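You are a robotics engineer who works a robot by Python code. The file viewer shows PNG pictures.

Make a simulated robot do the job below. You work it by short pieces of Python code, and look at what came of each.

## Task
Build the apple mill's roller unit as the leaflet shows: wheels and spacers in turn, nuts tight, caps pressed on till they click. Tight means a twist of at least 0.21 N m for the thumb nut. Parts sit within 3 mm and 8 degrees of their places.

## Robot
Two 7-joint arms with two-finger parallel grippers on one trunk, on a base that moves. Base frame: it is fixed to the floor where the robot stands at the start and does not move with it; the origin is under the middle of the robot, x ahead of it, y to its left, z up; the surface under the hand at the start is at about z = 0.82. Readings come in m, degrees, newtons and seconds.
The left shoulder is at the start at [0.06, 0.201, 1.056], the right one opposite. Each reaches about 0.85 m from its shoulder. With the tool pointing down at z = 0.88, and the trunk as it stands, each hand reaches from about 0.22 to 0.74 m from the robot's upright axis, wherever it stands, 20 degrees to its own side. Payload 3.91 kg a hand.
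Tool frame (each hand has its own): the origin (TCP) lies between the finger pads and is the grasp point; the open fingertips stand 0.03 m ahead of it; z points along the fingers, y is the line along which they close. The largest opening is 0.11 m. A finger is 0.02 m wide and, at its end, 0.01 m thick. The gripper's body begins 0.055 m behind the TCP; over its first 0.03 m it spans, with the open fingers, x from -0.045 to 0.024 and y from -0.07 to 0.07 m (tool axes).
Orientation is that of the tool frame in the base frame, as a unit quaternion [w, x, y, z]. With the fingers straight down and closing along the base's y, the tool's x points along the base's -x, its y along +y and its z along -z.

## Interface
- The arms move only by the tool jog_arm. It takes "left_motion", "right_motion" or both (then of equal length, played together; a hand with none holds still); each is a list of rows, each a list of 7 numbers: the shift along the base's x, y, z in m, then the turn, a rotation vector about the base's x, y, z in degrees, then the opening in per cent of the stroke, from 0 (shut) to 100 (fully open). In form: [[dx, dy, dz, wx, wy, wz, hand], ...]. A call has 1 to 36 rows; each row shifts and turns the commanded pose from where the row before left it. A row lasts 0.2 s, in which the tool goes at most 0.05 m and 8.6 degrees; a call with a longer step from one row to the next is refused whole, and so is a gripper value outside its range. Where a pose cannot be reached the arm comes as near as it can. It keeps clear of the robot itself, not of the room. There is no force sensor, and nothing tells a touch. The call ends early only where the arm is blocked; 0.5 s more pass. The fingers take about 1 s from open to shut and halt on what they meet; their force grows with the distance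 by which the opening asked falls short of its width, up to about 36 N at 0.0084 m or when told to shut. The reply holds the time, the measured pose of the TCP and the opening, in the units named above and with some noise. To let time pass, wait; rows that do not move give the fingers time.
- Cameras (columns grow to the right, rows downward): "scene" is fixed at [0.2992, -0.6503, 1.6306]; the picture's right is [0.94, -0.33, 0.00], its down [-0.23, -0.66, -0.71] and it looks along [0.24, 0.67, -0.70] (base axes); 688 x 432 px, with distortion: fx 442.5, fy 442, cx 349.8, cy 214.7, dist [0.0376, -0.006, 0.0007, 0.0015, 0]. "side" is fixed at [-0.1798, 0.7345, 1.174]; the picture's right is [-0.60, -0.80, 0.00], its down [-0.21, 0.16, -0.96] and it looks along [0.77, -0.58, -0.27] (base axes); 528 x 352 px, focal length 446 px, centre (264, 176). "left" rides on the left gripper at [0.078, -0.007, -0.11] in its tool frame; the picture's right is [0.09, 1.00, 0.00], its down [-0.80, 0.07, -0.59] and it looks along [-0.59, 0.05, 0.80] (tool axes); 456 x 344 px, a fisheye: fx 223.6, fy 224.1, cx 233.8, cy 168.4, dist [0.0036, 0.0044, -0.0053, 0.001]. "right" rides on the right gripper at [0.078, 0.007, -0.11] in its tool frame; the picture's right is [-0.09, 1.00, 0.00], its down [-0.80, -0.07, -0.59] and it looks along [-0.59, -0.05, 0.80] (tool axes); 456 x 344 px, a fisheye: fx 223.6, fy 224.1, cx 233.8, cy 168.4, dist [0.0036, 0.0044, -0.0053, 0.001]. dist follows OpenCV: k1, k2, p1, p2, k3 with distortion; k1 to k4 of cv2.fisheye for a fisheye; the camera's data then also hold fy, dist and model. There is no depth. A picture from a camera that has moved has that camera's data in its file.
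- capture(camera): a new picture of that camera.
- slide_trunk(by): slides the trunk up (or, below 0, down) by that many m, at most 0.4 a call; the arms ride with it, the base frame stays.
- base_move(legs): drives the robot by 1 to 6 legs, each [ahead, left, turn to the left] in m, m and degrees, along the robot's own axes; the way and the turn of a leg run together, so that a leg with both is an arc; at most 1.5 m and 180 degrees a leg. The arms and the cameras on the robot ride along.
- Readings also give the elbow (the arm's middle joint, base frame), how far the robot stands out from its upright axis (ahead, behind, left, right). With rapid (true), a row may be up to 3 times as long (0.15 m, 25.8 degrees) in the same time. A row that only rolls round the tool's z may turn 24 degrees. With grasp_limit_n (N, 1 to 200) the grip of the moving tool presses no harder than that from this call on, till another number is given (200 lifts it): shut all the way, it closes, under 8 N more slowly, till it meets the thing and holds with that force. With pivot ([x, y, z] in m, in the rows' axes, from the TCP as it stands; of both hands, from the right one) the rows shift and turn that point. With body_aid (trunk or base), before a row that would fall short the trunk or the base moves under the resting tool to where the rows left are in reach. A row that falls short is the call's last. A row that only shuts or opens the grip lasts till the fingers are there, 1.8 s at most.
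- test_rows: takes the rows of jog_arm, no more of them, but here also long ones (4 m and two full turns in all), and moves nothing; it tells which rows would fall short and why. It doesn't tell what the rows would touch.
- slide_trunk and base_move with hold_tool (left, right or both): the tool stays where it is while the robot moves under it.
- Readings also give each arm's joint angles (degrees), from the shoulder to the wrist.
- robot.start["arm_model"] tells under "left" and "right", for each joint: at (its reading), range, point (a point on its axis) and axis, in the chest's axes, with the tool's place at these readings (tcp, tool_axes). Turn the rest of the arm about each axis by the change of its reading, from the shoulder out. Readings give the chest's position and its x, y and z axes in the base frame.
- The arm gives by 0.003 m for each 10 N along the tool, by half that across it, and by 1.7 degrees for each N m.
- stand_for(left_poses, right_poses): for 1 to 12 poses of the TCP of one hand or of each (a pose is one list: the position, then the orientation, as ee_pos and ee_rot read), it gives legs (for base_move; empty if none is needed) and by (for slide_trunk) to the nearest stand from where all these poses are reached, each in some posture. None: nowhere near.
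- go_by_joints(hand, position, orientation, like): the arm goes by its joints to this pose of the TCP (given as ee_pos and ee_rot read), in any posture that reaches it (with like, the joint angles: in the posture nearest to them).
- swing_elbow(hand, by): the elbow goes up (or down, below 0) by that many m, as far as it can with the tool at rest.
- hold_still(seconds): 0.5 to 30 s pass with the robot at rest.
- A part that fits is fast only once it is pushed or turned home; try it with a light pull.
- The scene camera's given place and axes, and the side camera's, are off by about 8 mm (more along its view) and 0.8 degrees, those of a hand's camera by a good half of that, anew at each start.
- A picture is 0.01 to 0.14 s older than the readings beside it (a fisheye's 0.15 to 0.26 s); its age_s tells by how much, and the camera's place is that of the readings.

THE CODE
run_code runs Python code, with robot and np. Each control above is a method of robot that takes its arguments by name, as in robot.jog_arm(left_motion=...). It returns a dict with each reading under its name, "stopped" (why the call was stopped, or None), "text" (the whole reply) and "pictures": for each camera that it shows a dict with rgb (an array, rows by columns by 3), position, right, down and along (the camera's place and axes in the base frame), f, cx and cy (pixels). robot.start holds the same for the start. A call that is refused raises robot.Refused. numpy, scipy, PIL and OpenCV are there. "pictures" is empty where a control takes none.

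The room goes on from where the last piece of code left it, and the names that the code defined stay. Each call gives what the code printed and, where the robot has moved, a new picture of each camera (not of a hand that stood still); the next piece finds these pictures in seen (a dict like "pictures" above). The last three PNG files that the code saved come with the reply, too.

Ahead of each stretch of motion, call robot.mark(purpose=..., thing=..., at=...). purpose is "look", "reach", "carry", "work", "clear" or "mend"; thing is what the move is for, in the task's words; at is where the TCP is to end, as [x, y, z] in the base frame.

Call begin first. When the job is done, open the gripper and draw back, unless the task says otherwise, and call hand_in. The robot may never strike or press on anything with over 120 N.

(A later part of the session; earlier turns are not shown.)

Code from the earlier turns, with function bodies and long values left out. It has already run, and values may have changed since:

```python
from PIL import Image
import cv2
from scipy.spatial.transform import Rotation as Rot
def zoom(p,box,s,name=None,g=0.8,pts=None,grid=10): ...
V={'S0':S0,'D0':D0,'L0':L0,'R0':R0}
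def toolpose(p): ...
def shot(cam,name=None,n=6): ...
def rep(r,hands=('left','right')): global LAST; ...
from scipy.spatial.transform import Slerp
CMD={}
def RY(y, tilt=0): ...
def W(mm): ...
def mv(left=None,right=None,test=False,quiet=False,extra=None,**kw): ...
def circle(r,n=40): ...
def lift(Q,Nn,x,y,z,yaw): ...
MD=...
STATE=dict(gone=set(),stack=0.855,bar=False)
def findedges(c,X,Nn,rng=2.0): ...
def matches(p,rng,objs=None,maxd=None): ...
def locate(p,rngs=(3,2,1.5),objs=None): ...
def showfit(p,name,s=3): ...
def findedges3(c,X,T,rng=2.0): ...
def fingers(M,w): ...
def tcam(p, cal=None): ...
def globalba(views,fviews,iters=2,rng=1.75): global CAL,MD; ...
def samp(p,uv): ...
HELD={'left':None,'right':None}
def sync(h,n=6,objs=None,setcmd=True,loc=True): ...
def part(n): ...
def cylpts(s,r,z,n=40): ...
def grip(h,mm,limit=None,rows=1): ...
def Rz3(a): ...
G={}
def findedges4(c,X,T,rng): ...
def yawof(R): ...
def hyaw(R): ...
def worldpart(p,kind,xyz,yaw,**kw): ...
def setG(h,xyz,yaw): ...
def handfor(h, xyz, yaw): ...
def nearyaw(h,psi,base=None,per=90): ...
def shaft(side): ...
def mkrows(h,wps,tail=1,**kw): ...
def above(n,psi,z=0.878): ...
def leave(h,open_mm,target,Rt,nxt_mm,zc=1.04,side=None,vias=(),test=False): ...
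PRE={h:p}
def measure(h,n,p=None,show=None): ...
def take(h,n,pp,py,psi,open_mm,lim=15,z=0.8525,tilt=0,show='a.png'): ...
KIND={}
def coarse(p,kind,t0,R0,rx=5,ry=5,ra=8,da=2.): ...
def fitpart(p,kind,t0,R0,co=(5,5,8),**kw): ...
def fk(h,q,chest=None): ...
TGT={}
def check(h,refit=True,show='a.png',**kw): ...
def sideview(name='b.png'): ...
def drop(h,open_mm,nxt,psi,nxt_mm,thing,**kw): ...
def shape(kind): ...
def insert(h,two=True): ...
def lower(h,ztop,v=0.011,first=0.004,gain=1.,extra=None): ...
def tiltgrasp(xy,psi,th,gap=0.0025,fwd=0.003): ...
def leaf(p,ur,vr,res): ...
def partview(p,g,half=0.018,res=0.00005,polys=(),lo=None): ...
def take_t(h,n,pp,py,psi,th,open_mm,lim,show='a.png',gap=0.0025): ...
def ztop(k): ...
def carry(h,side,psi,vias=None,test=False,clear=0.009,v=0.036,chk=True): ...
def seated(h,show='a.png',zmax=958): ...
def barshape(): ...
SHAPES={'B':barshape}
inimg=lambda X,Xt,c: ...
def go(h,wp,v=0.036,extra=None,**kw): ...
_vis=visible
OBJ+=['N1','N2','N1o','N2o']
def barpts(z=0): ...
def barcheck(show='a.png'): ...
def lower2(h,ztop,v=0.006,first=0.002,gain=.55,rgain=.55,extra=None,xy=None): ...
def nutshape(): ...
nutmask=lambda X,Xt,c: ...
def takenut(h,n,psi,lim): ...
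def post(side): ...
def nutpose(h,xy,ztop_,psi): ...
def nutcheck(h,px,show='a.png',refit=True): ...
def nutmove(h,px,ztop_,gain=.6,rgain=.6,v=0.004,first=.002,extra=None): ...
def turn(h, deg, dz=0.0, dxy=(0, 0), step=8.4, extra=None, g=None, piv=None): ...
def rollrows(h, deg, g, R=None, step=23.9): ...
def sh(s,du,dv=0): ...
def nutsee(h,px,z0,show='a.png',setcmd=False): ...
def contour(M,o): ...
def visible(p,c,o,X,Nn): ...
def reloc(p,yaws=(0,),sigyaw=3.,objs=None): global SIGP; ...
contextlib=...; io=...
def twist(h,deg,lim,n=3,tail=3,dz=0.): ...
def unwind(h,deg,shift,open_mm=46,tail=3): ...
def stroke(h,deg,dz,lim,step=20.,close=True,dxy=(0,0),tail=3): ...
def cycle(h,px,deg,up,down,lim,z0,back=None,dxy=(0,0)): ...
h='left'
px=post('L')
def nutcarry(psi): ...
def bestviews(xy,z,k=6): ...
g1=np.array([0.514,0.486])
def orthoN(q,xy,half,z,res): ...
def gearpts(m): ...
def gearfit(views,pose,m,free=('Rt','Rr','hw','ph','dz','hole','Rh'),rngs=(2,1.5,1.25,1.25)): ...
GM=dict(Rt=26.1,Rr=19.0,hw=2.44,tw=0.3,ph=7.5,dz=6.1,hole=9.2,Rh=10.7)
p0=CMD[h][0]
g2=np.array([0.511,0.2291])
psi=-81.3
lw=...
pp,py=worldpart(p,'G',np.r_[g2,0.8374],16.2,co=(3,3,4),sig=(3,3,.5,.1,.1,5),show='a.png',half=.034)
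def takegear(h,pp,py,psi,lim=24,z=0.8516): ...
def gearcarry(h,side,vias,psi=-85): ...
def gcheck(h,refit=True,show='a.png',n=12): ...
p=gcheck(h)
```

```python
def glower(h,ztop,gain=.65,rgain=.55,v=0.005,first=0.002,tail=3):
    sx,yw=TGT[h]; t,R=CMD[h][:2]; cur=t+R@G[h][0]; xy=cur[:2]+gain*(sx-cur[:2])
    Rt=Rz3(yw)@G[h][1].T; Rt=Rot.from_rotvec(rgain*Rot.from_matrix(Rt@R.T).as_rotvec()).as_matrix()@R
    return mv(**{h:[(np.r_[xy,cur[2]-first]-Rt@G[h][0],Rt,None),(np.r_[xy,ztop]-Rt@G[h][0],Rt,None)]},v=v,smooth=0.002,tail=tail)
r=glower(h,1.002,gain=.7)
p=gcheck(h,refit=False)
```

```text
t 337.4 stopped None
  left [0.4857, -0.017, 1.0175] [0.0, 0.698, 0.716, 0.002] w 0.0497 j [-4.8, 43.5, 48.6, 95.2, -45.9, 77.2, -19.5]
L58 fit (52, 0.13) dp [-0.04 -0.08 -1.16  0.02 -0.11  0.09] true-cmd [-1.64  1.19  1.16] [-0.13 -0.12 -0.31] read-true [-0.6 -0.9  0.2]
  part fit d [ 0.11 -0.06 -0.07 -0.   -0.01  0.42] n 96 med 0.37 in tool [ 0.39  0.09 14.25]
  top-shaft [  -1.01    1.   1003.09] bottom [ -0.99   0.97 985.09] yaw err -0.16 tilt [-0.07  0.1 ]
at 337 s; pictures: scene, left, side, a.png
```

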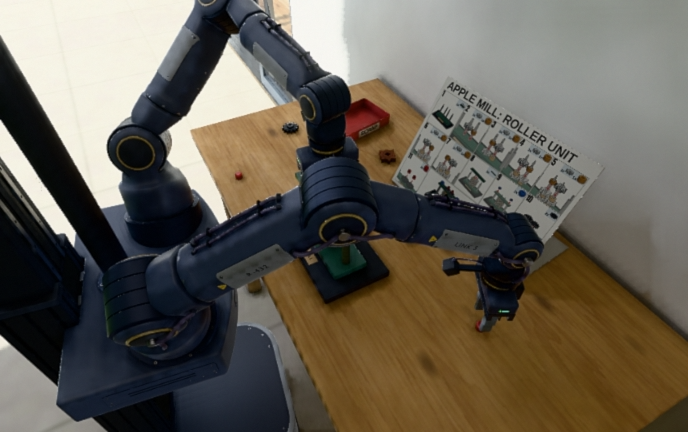

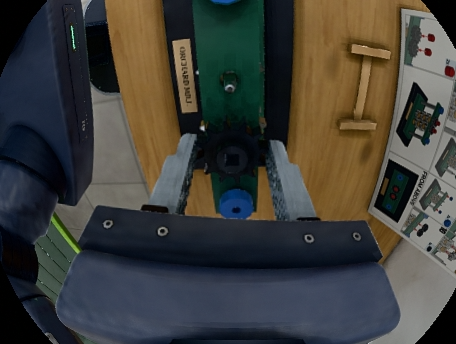

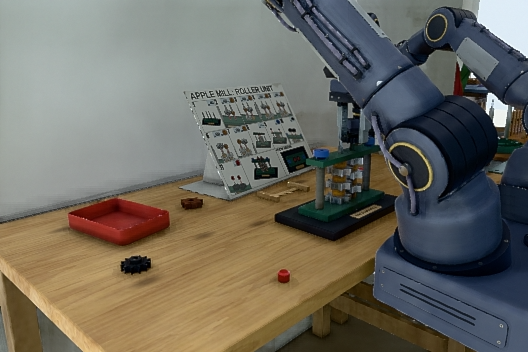

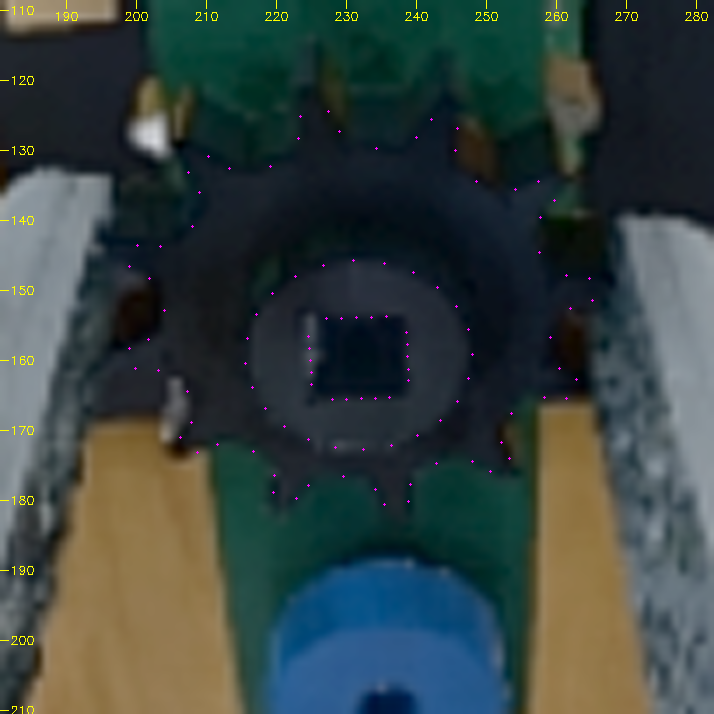

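```python
r=glower(h,0.9945,gain=.7,v=0.003,first=0.0015)
p=gcheck(h,refit=False)
```

```text
t 339.1 stopped None
  left [0.4869, -0.0177, 1.0097] [-0.002, 0.695, 0.719, 0.001] w 0.0497 j [-5.0, 44.6, 47.8, 95.2, -46.4, 76.5, -19.0]
L59 fit (51, 0.14) dp [ 1.35 -0.69 -0.61  0.15  0.14  0.07] true-cmd [ 1.38 -0.64 -0.08] [0.26 0.47 0.14] read-true [-1.6 -0.2  1.1]
  part fit d [-0.05 -0.04  0.    0.02 -0.01  0.48] n 95 med 0.26 in tool [ 0.39 -0.07 14.18]
  top-shaft [  0.88  -0.31 994.42] bottom [  0.75  -0.24 976.42] yaw err 0.36 tilt [ 0.44 -0.24]
at 339 s; pictures: scene, left, side, a.png
```

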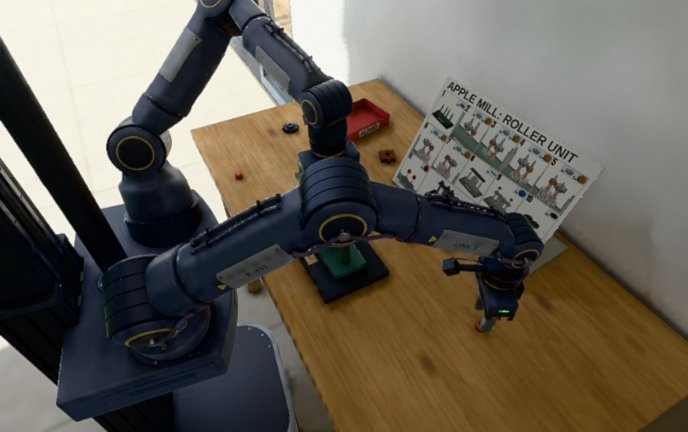

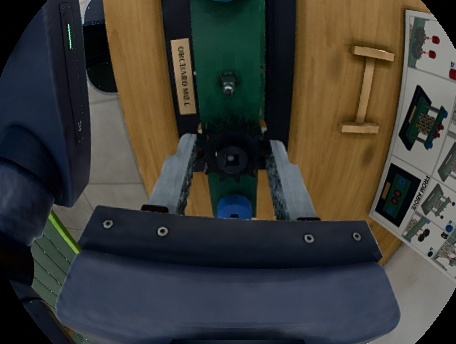

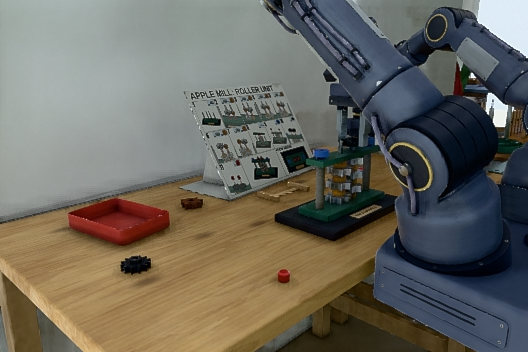

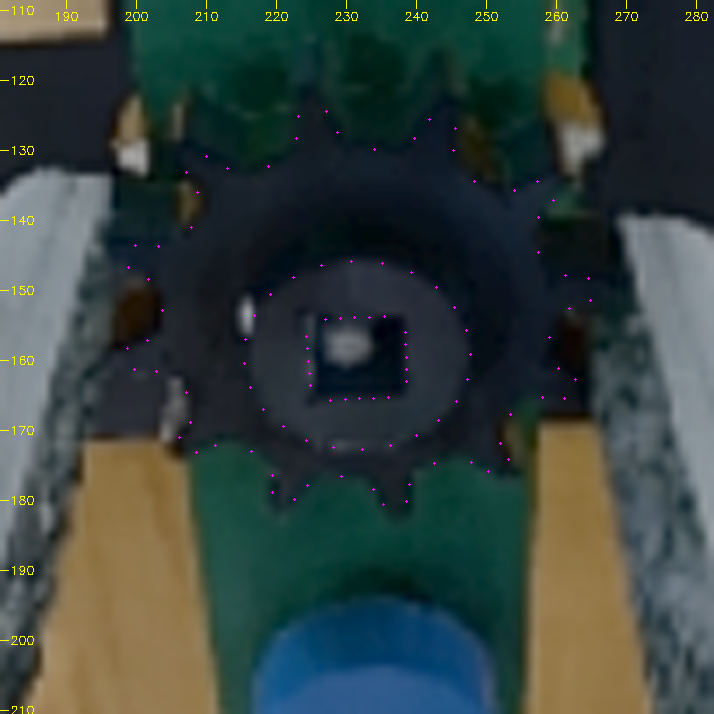

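```python
r=glower(h,0.9816,gain=.45,rgain=.3,v=0.005,first=0.002)
p=gcheck(h,refit=False)
```

```text
t 340.8 stopped None
  left [0.4866, -0.0171, 0.9979] [-0.001, 0.694, 0.72, 0.002] w 0.0497 j [-4.9, 45.2, 47.0, 96.3, -47.3, 74.8, -18.3]
L60 fit (59, 0.14) dp [ 1.97  0.22 -1.03  0.06 -0.05  0.06] true-cmd [-0.23 -0.13  1.1 ] [-0.09 -0.16  0.03] read-true [-1.2  0.4  1. ]
  part fit d [-0.01 -0.12  0.04 -0.02 -0.03  0.79] n 88 med 0.31 in tool [ 0.31 -0.02 14.14]
  top-shaft [  0.33  -0.42 982.74] bottom [  0.29  -0.4  964.74] yaw err 0.74 tilt [ 0.11 -0.05]
at 341 s; pictures: scene, left, side, a.png
```

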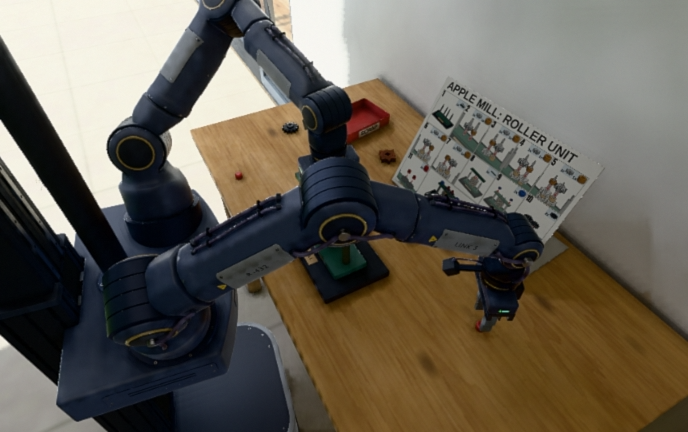

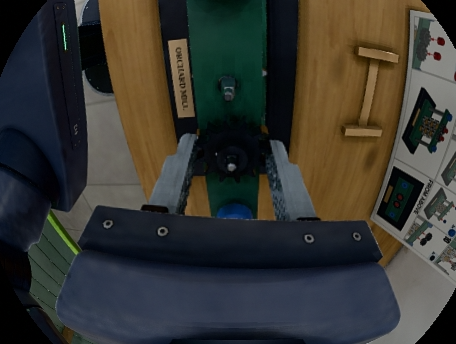

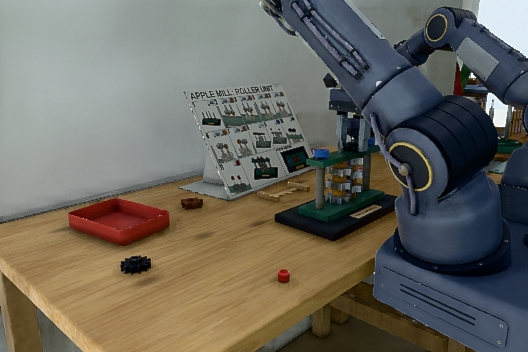

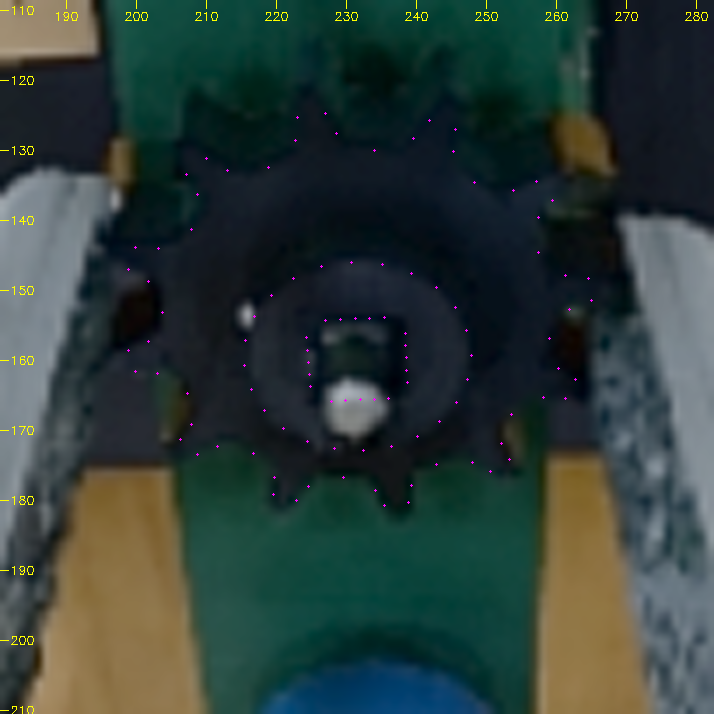

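```python
vs=['L33','L2','L3','L38','L39']
ims=[cv2.putText(orthoN(V[n],g1,0.036,0.8374,0.0002).copy(),n,(5,20),0,.6,(255,0,0),2) for n in vs[:4]]
Image.fromarray(np.hstack(ims)).save('a.png')
for n in vs[:4]:
    best=None
    with contextlib.redirect_stdout(io.StringIO()):
        pp,py=worldpart(V[n],'G',np.r_[g1,0.8374],45,co=(5,5,45),sig=(3,3,.3,.1,.1,5))
    print(n,(pp*1e3).round(1),round(py,1))
```

```text
L33 [513.6 488.  837.4] 44.4
L2 [513.8 488.5 837.4] 44.6
L3 [512.8 488.1 837.4] 44.6
L38 [513.7 489.5 837.4] 44.8
at 341 s; pictures: a.png
```

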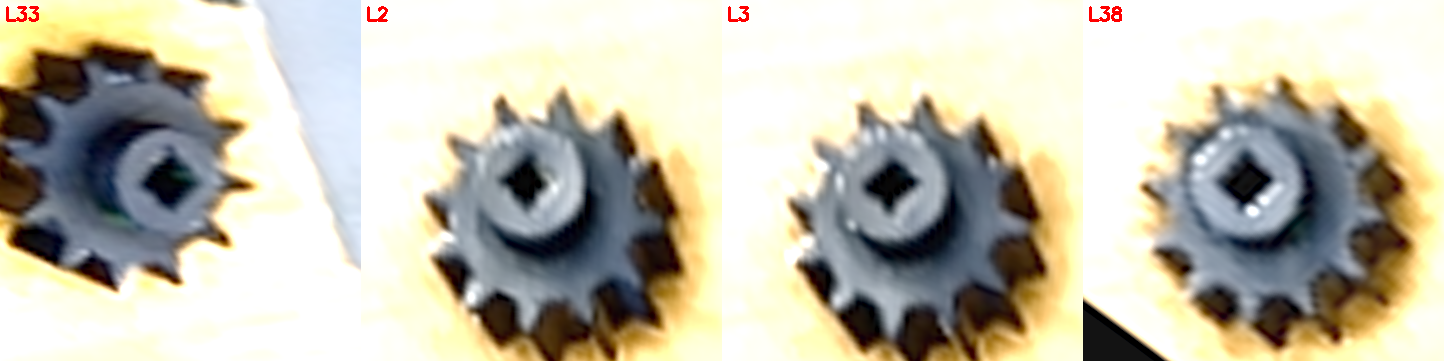

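```python
robot.mark(purpose='clear',thing='gear on the right shaft',at=[0.4875,-0.0167,1.035])
grip(h,62); HELD[h]=None
p0,R0=CMD[h][:2]; g1=np.array([0.5135,0.4884]); psi=44.6-97.5
lw=[(np.r_[p0[:2],1.025],R0,None),(np.r_[p0[:2]+[-0.003,0.03],1.04],RY(-86),None),(np.r_[0.49,0.2,1.035],RY(-72),W(64)),(np.r_[g1+[-0.002,-0.03],0.94],RY(-55),None),(np.r_[g1,0.882],RY(psi),None)]
robot.mark(purpose='reach',thing='second gear',at=[0.5135,0.4884,0.882])
r=mv(left=lw,tail=2)
PRE[h]=p=sync(h,n=16)
pp,py=worldpart(p,'G',np.r_[g1,0.8374],44.6,co=(4,4,4),sig=(3,3,.5,.1,.1,5),show='a.png',half=.034); print(pp*1e3,py)
D=shot('side','D4',n=16); zoom(D,(300,120,400,175),12,'b.png',g=.7)
```

```text
t 341.8 stopped None
  left [0.4876, -0.0183, 0.9961] [0.002, 0.695, 0.719, 0.004] w 0.0621 j [-4.9, 45.1, 46.9, 96.8, -47.7, 74.2, -18.0]
t 346.5 stopped None
  left [0.5133, 0.4869, 0.8802] [0.001, 0.446, 0.895, 0.001] w 0.0638 j [56.7, 36.1, 32.8, 87.9, -43.9, 57.2, -60.4]
L61 fit None dp [0. 0. 0. 0. 0. 0.] true-cmd [ 0.93 -0.96 -0.43] [ 0.08 -0.17 -0.03] read-true [-1.1 -0.5 -1.4]
  coarse [-1.2 -1.9  0. ] -0.0
  part fit d [ 0.18 -0.08  0.22 -0.02  0.    0.15] n 99 med 0.21 in tool [-0.74 -1.05 43.95]
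[514.1604 486.2736 837.6182] 44.75476469111982
at 346 s; pictures: scene, left, side, a.png, b.png
```

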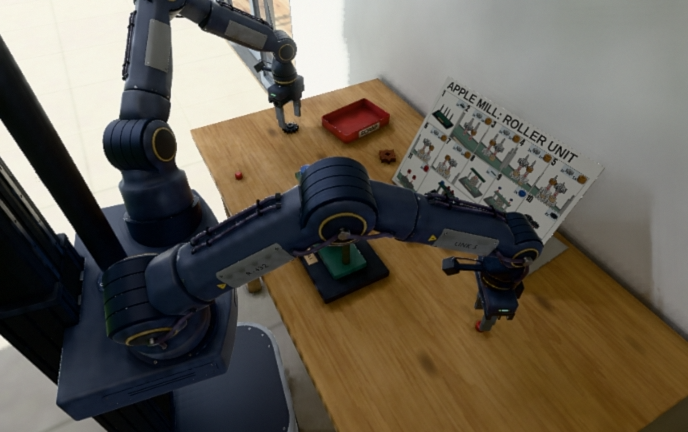

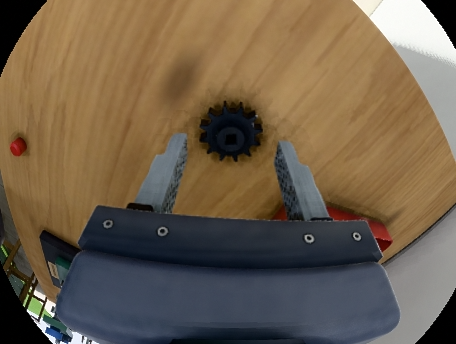

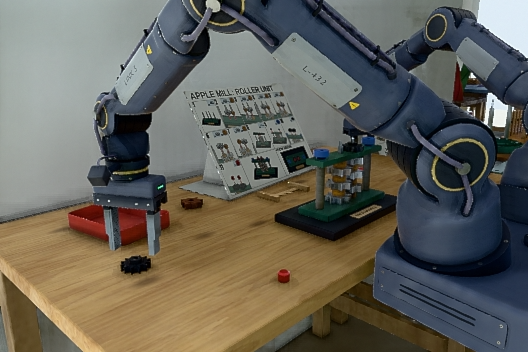

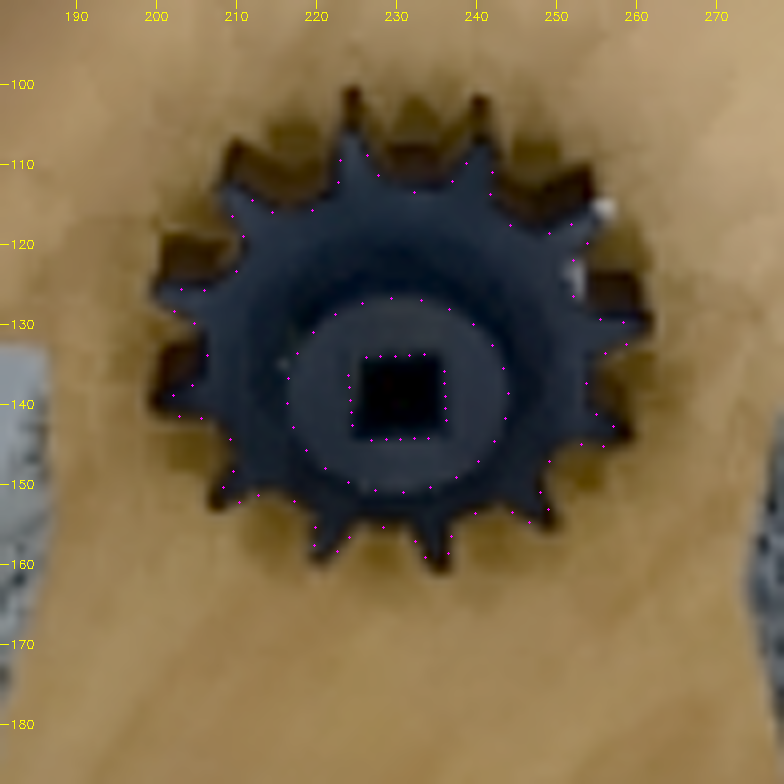

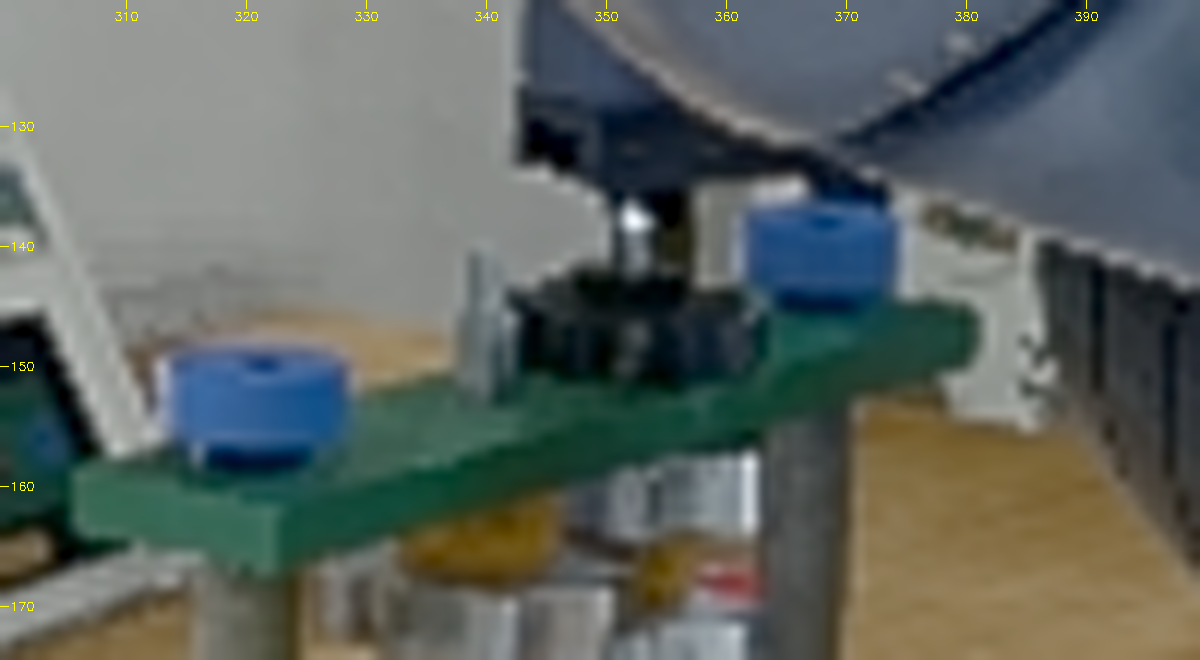

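```python
p=takegear(h,pp,py,py-97.5,z=0.852)
```

```text
t 349.2 stopped None
  left [0.5115, 0.487, 0.8523] [0.0, 0.445, 0.896, -0.001] w 0.0498 j [56.4, 39.0, 30.9, 88.4, -45.5, 54.2, -59.4]
L62 fit None dp [0. 0. 0. 0. 0. 0.] true-cmd [-2.29  1.08  0.85] [-0.23  0.08 -0.07] read-true [-0.4 -0.4 -0.6]
  coarse [0.5 1.9 0. ] 0.0
  part fit d [-0.37  0.05  0.26 -0.01 -0.03 -0.15] n 98 med 0.24 in tool [ 1.95 -0.12 14.12]
  in-hand yaw 97.34648201810813 raw tcp [511.8669 487.3581 852.8549]
at 349 s; pictures: scene, left, side, a.png
```

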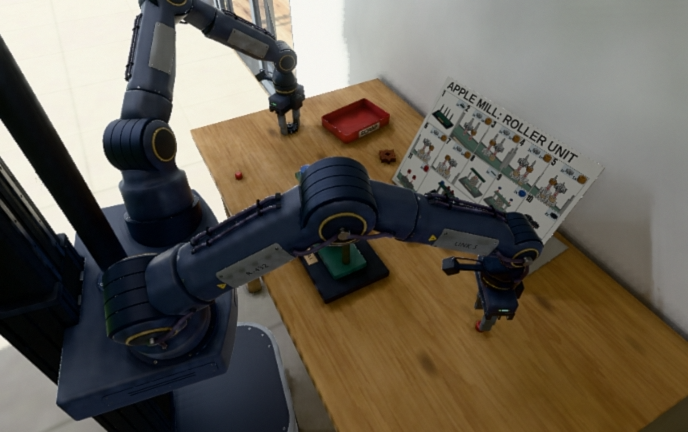

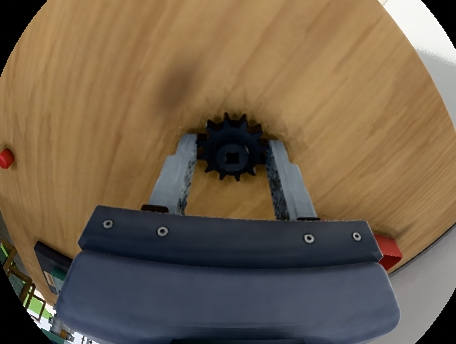

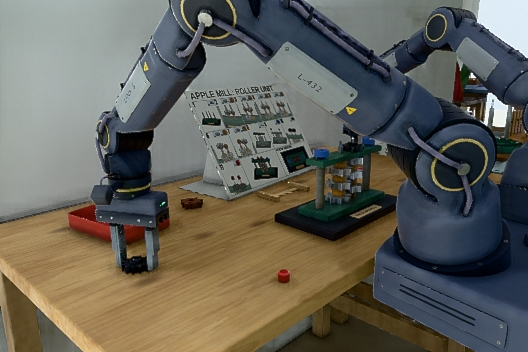

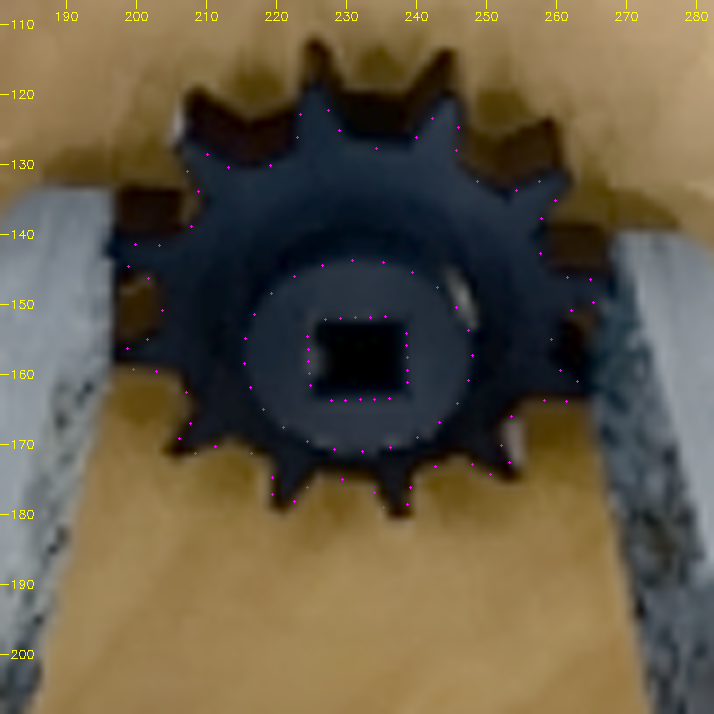

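```python
def gearcarry(h,side,vias,psi=-85):
    yw=nearyaw(h,psi); sx=shaft(side); pt,Rt=handfor(h,np.r_[sx,0.9922+0.018+0.008],yw); TGT[h]=(sx,yw); p0,R0=CMD[h][:2]
    sl=Slerp([0,1],Rot.from_matrix([R0,Rt]))
    wp=[(p0+[0,0,0.04],R0,None)]+[(np.array(v_),sl(f).as_matrix(),None) for v_,f in vias]+[(pt+[0,0.012,0.011],Rt,None),(pt,Rt,None)]
    robot.mark(purpose='carry',thing='gear onto the '+('left' if side=='L' else 'right')+' shaft',at=[float(pt[0]),float(pt[1]),0.996])
    return go(h,wp,tail=3)
r=gearcarry(h,'L',[((0.5,0.36,0.98),.4),((0.488,0.17,1.044),.9)])
p=gcheck(h); showfit(p,'b.png')
```

```text
t 354.1 stopped None
  left [0.4776, 0.026, 1.0339] [0.002, 0.695, 0.719, 0.001] w 0.0498 j [1.8, 36.7, 50.5, 99.7, -42.7, 76.9, -23.9]
L63 fit (44, 0.13) dp [ 0.49 -0.33 -1.32 -0.01 -0.02  0.06] true-cmd [-0.53 -0.75 -0.27] [-0.12 -0.22  0.12] read-true [-2.3  0.3  1.9]
  part fit d [-0.08 -0.18 -0.02  0.08  0.09 -0.36] n 88 med 0.33 in tool [ 1.76 -0.18 14.14]
  top-shaft [  -0.53   -0.97 1017.91] bottom [ -0.49  -0.99 999.91] yaw err -0.24 tilt [-0.12  0.05]
at 354 s; pictures: scene, left, side, a.png, b.png
```

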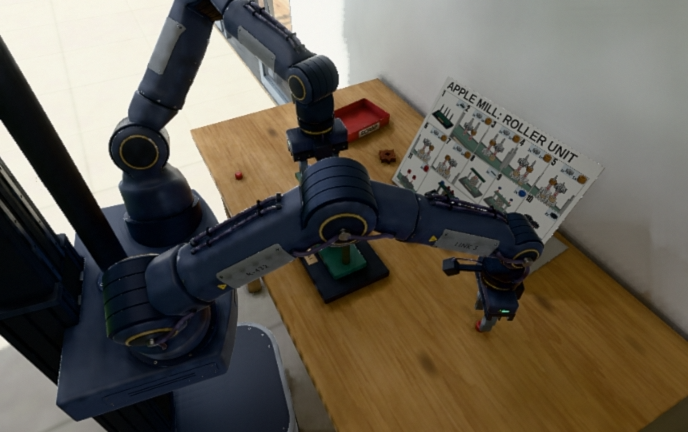

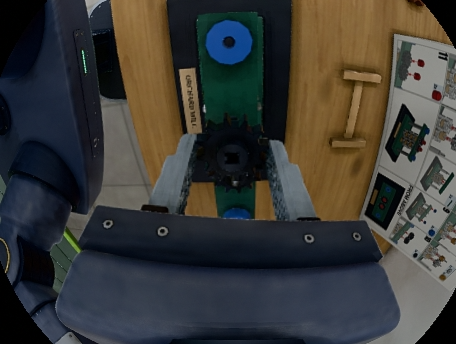

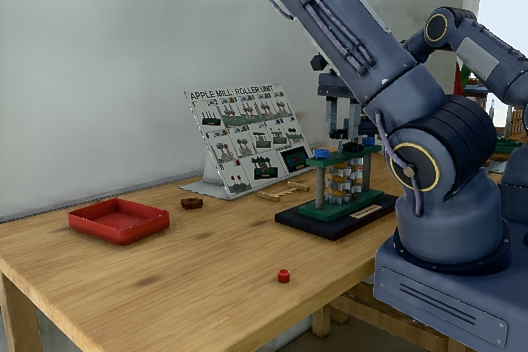

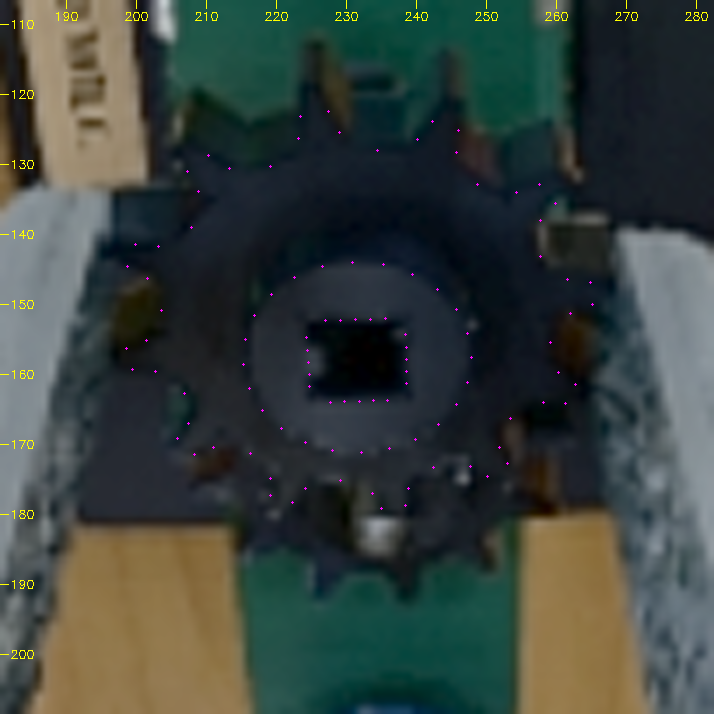

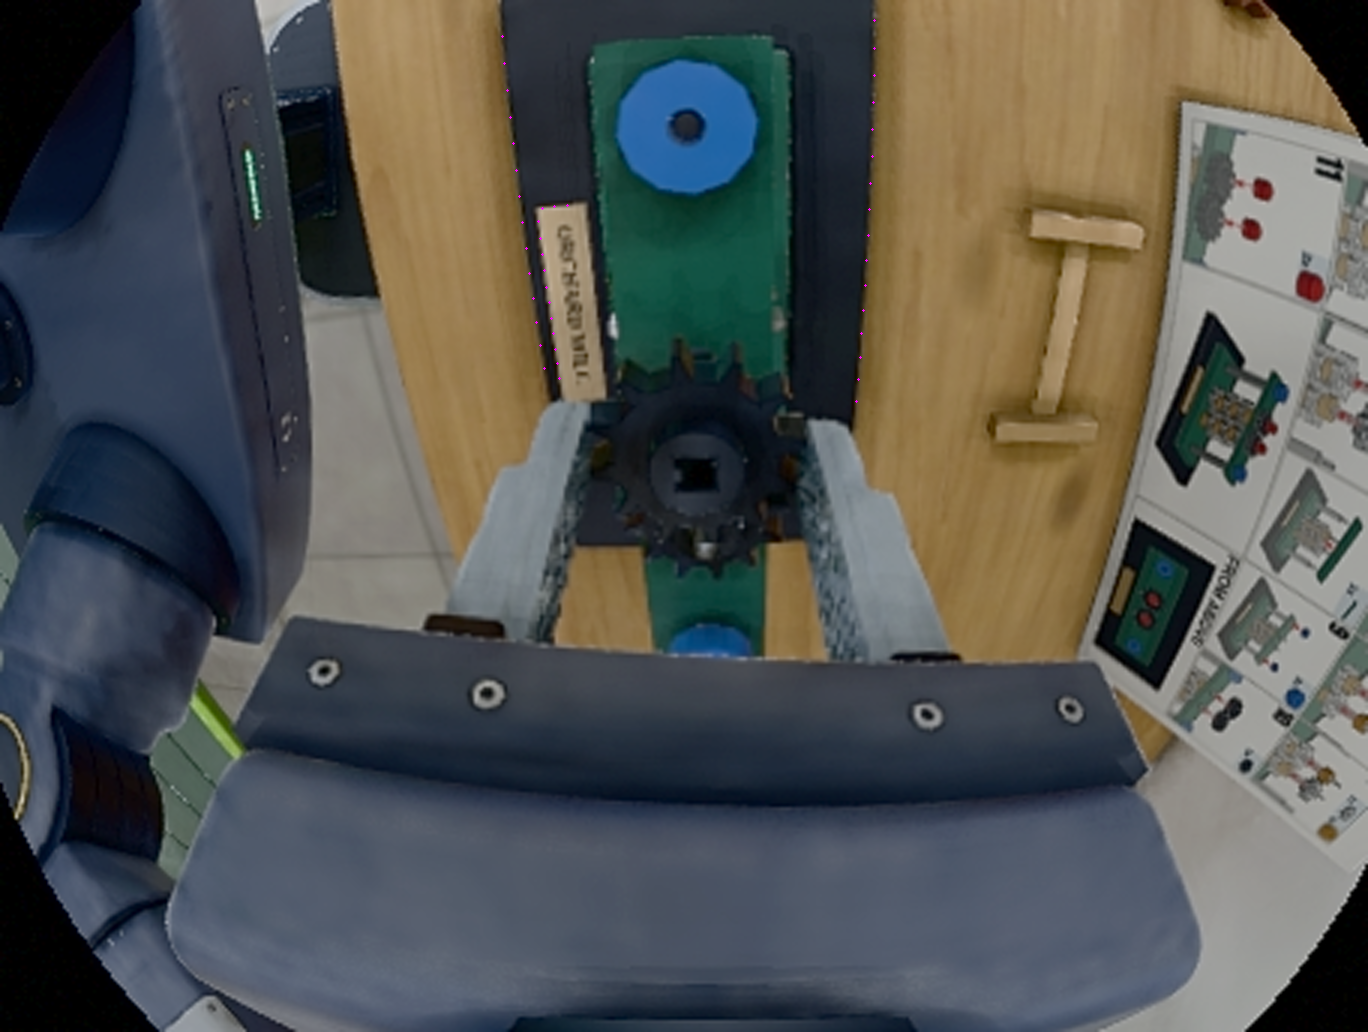

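```python
MD['zNs']=982.7
_contour_prev2=contour
def contour(M,o):
    if o in('nL','nR'):
        cc=circle(1,24); v=M['pS']*(1 if o=='nL' else -1)
        s=lift(cc*M['RN']+[0,v],cc,M['ux'],M['uy'],M['zNs']-.5,M['ua']); return s[0]/1e3,s[1]
    return _contour_prev2(M,o)
_visible_prev2=visible
def visible(p,c,o,X,Nn):
    if o in('nL','nR'):
        ok=_vis(p,c,o,X,Nn); d=c['position']-X; return ok&((d*Nn).sum(1)<0.12*d[:,2])&(np.linalg.norm(d,axis=1)<0.24)
    return _visible_prev2(p,c,o,X,Nn)
for o in('nL','nR'):
    if o not in OBJ: OBJ.append(o)
p=gcheck(h,refit=False); showfit(p,'b.png')
```

```text
L64 fit (68, 0.13) dp [ 0.47 -0.69 -1.12  0.05 -0.03  0.05] true-cmd [-0.01 -0.36  0.2 ] [ 0.06 -0.01 -0.01] read-true [-2.2  0.6  1.6]
  part fit d [ 0.04 -0.03 -0.05  0.11  0.06 -0.13] n 88 med 0.36 in tool [ 1.74 -0.14 14.19]
  top-shaft [  -0.5    -1.34 1018.06] bottom [  -0.48   -1.31 1000.06] yaw err -0.38 tilt [-0.05 -0.1 ]
at 354 s; pictures: a.png, b.png
```

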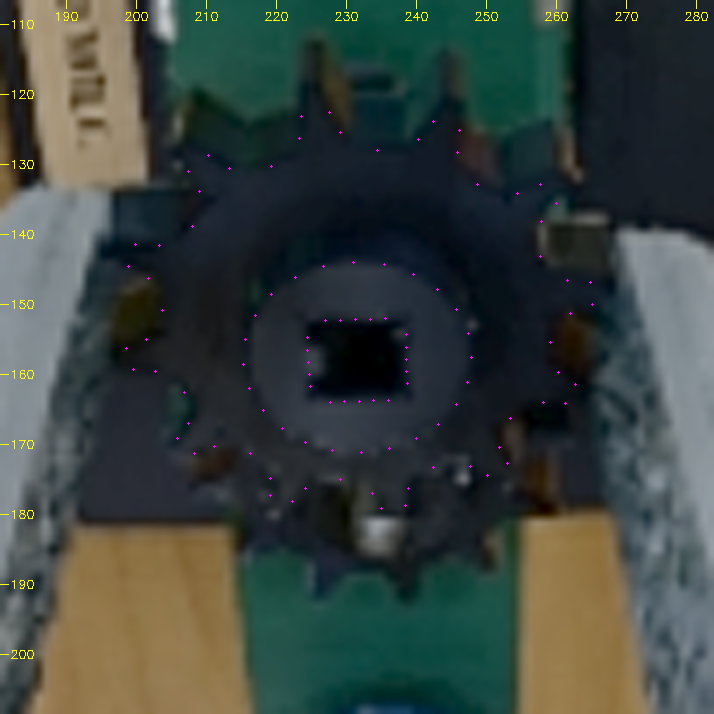

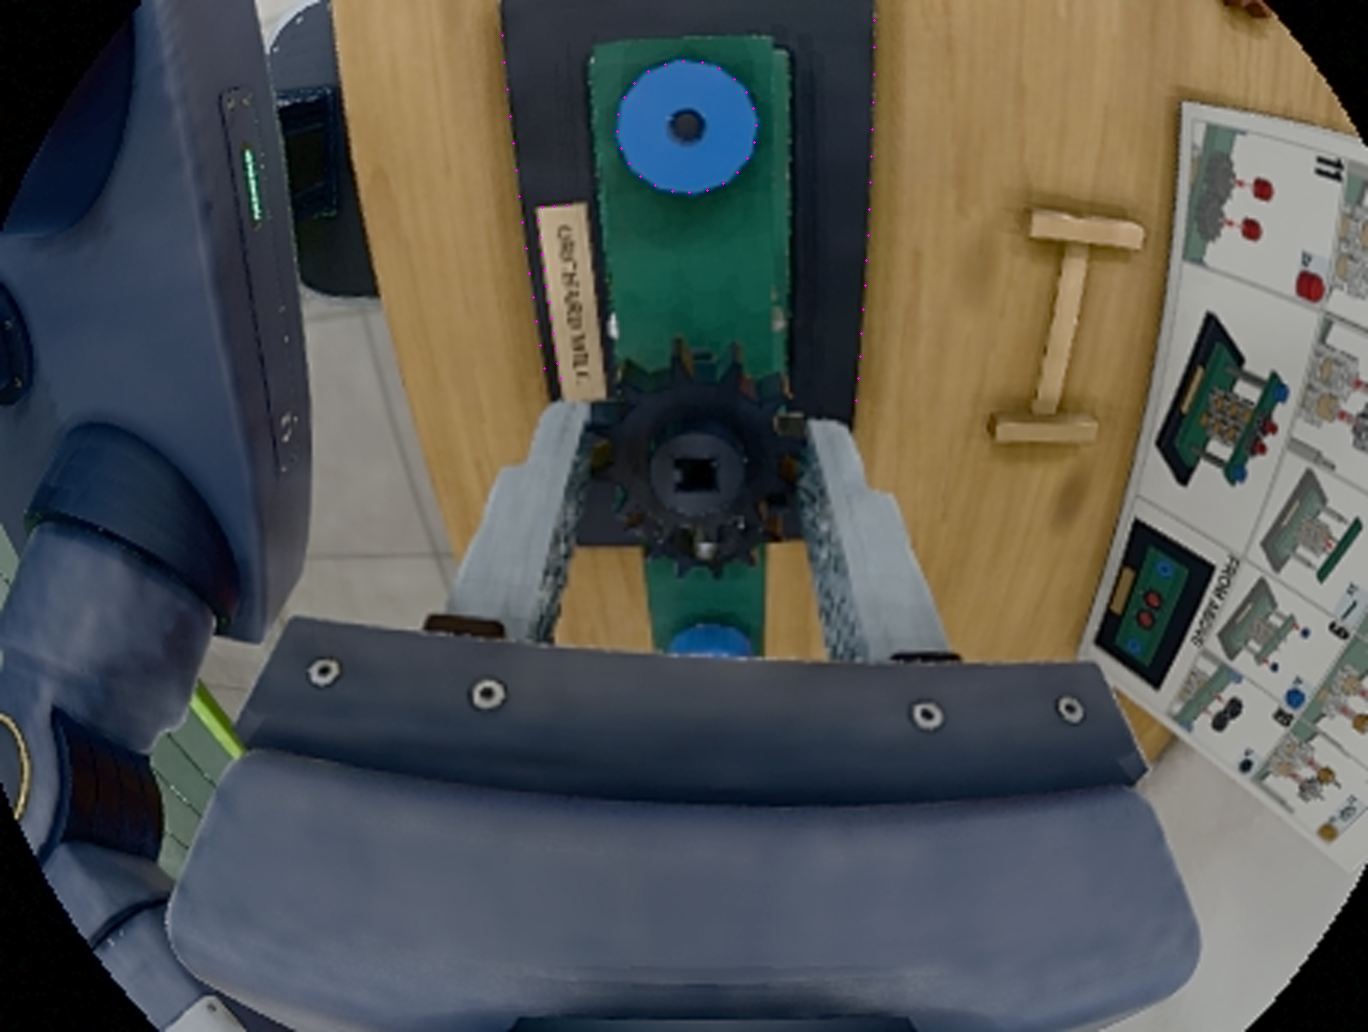

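```python
r=glower(h,1.0015,gain=.55)
p=gcheck(h,refit=False)
```

```text
t 355.8 stopped None
  left [0.4801, 0.026, 1.0153] [0.001, 0.696, 0.718, 0.001] w 0.0498 j [2.0, 37.8, 49.3, 101.4, -44.1, 74.5, -23.2]
L65 fit (68, 0.14) dp [ 0.49 -0.63 -0.19  0.03  0.    0.11] true-cmd [-1.04  1.35 -0.47] [-0.01 -0.1  -0.12] read-true [ 1.  -1.5  0.1]
  part fit d [ 0.1  -0.06 -0.06  0.02 -0.04  0.92] n 90 med 0.32 in tool [ 1.71 -0.08 14.19]
  top-shaft [  -1.15    0.72 1000.98] bottom [ -1.09   0.72 982.98] yaw err 0.69 tilt [-0.19 -0.02]
at 356 s; pictures: scene, left, side, a.png
```

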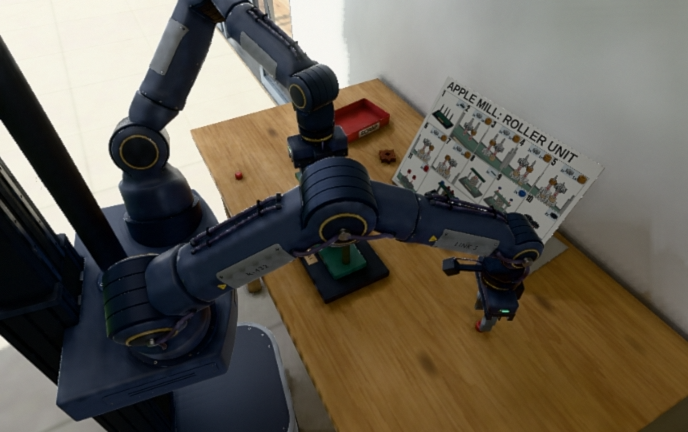

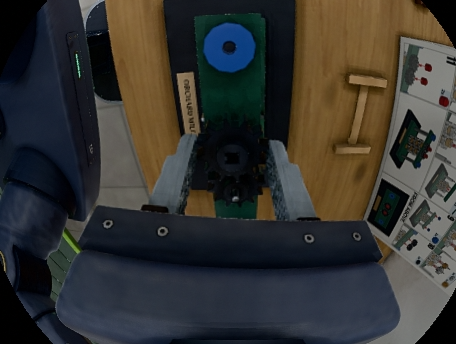

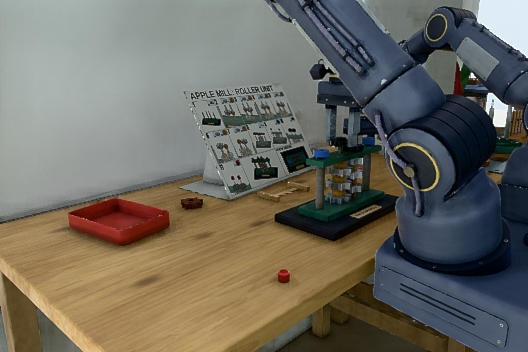

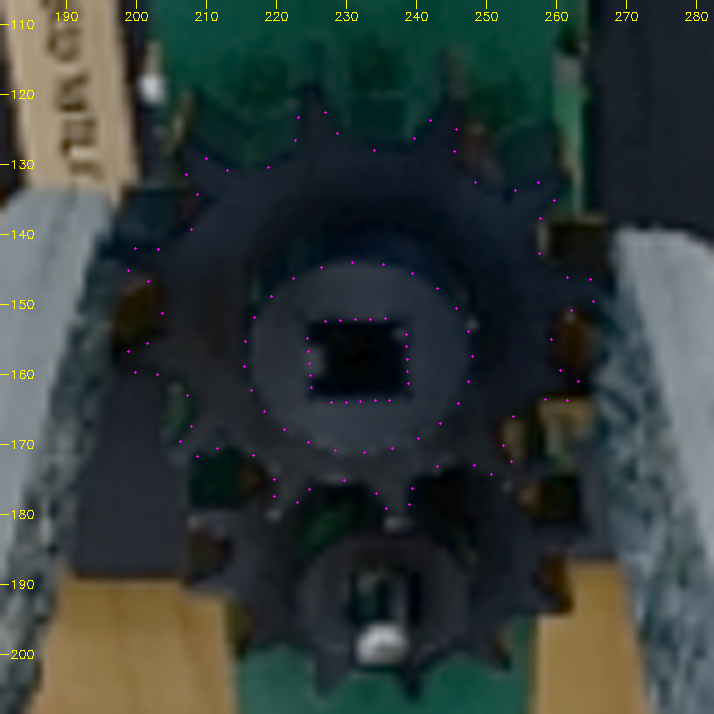

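```python
r=glower(h,0.9952,gain=.6,rgain=.3,v=0.002,first=0.0008)
p=gcheck(h,refit=False)
Image.fromarray(np.vstack([zoom(q,(185,140,285,215),10,g=.45) for q in (V['L65'],p)])).save('b.png')
```

```text
t 357.6 stopped None
  left [0.4804, 0.0266, 1.0098] [-0.001, 0.694, 0.72, -0.001] w 0.0498 j [2.0, 38.6, 48.7, 101.4, -44.4, 74.0, -23.0]
L66 fit (62, 0.13) dp [-0.59  0.04 -0.74 -0.02 -0.15  0.11] true-cmd [ 0.65  0.46 -0.05] [-0.01  0.2   0.27] read-true [-0.1 -0.9  0.5]
  part fit d [ 0.13 -0.07 -0.12  0.   -0.05  0.7 ] n 94 med 0.29 in tool [ 1.7  -0.04 14.26]
  top-shaft [  0.23   0.71 995.03] bottom [  0.21   0.71 977.03] yaw err 0.81 tilt [ 0.05 -0.  ]
at 358 s; pictures: scene, left, side, a.png, b.png
```

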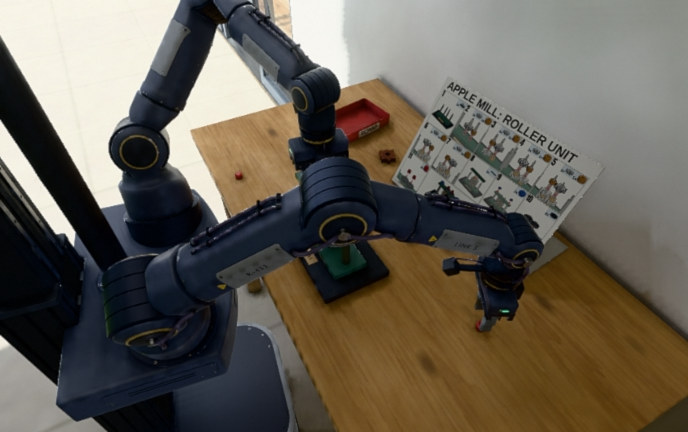

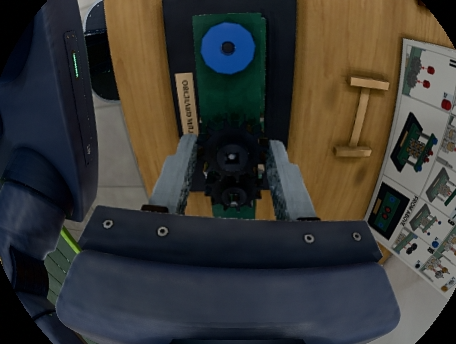

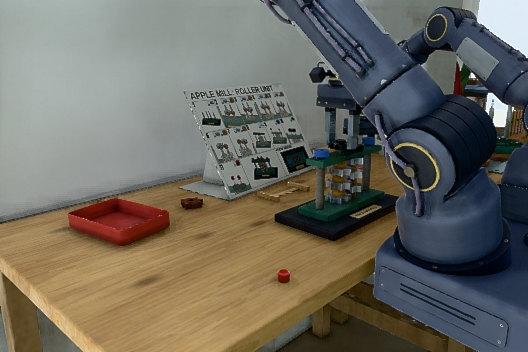

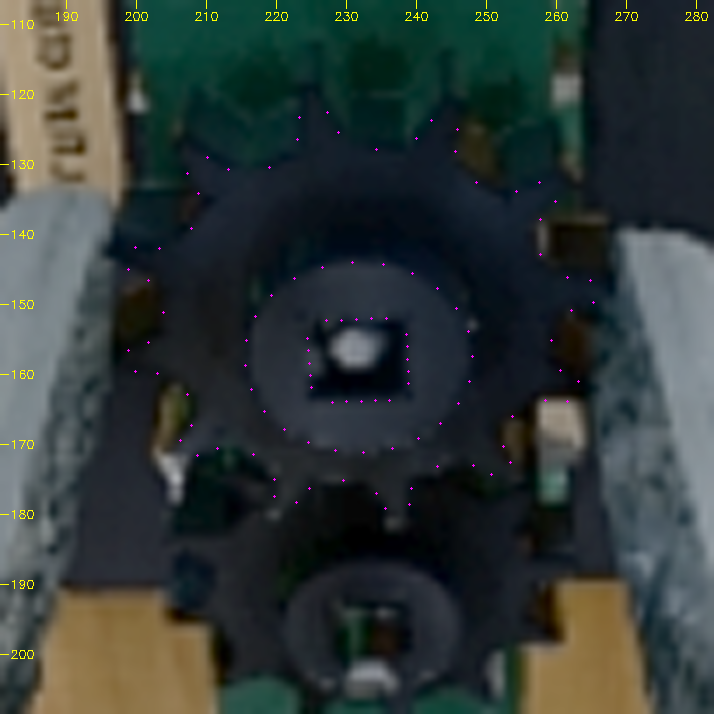

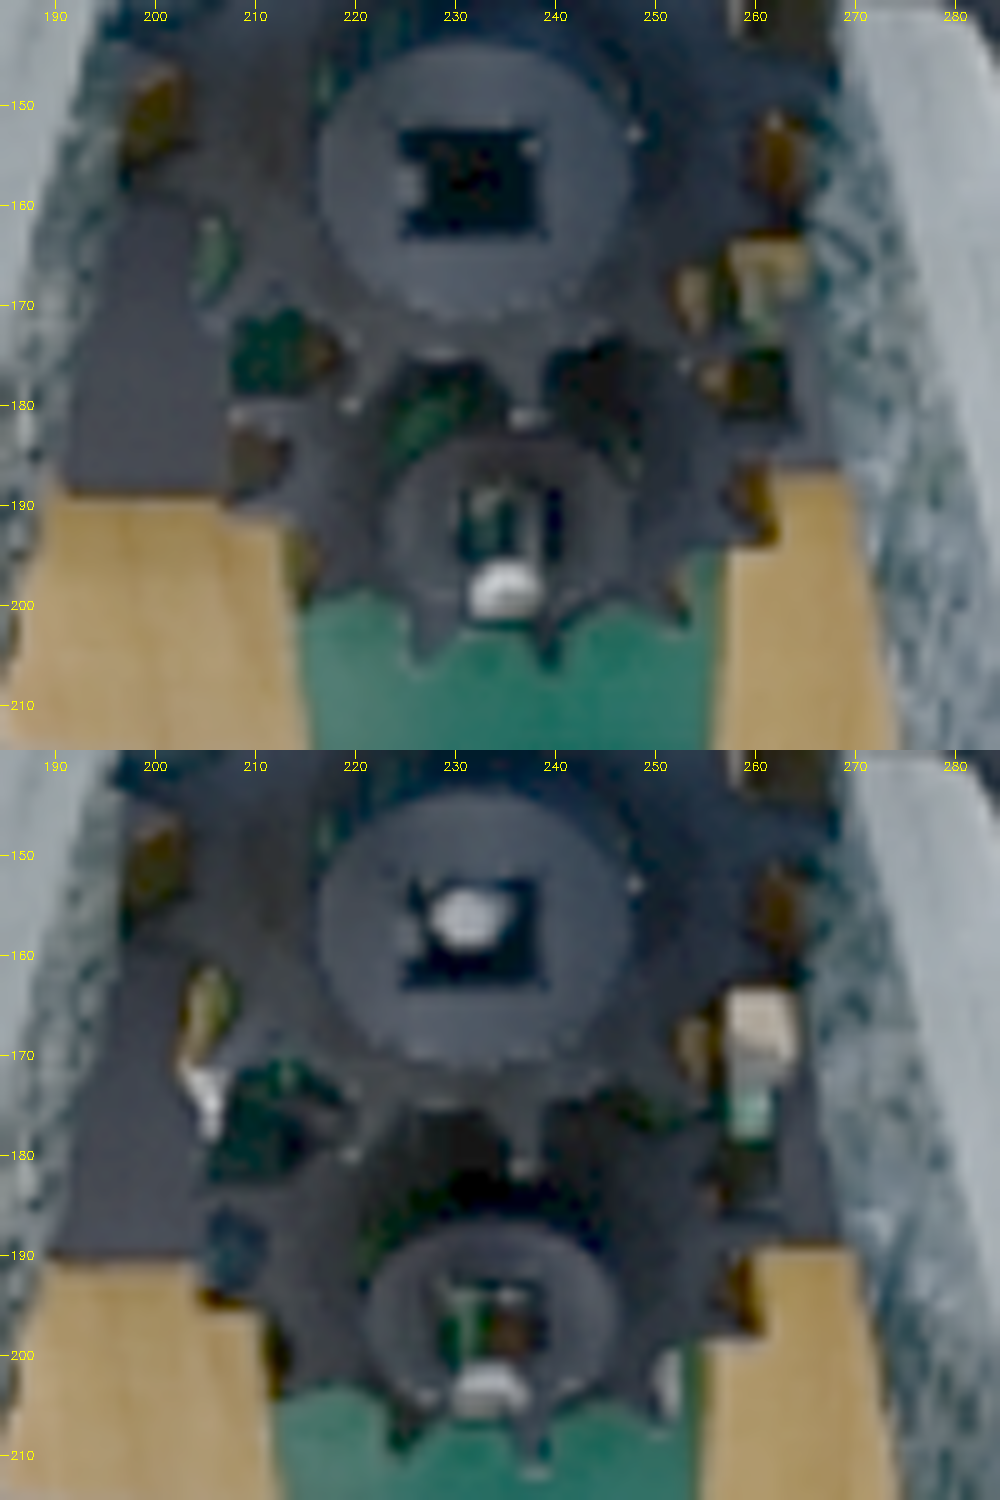

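```python
r=glower(h,0.9816,gain=.3,rgain=.2,v=0.004,first=0.002)
p=gcheck(h,refit=False)
Image.fromarray(zoom(p,(185,110,285,215),9,g=.45)).save('a.png')
```

```text
t 359.2 stopped None
  left [0.4794, 0.0272, 0.9982] [0.0, 0.694, 0.72, -0.001] w 0.0498 j [1.9, 39.5, 47.8, 102.4, -45.4, 72.3, -22.3]
L67 fit (69, 0.13) dp [-0.05 -0.18 -0.96  0.08 -0.08  0.14] true-cmd [ 0.21 -0.07  1.81] [-0.03  0.09 -0.13] read-true [-1.3  0.   0.7]
  part fit d [ 0.47 -0.2  -0.03  0.11  0.05  0.6 ] n 87 med 0.26 in tool [ 1.62  0.31 14.17]
  top-shaft [  0.74   0.34 983.37] bottom [  0.67   0.36 965.37] yaw err 0.56 tilt [ 0.23 -0.07]
at 359 s; pictures: scene, left, side, a.png
```

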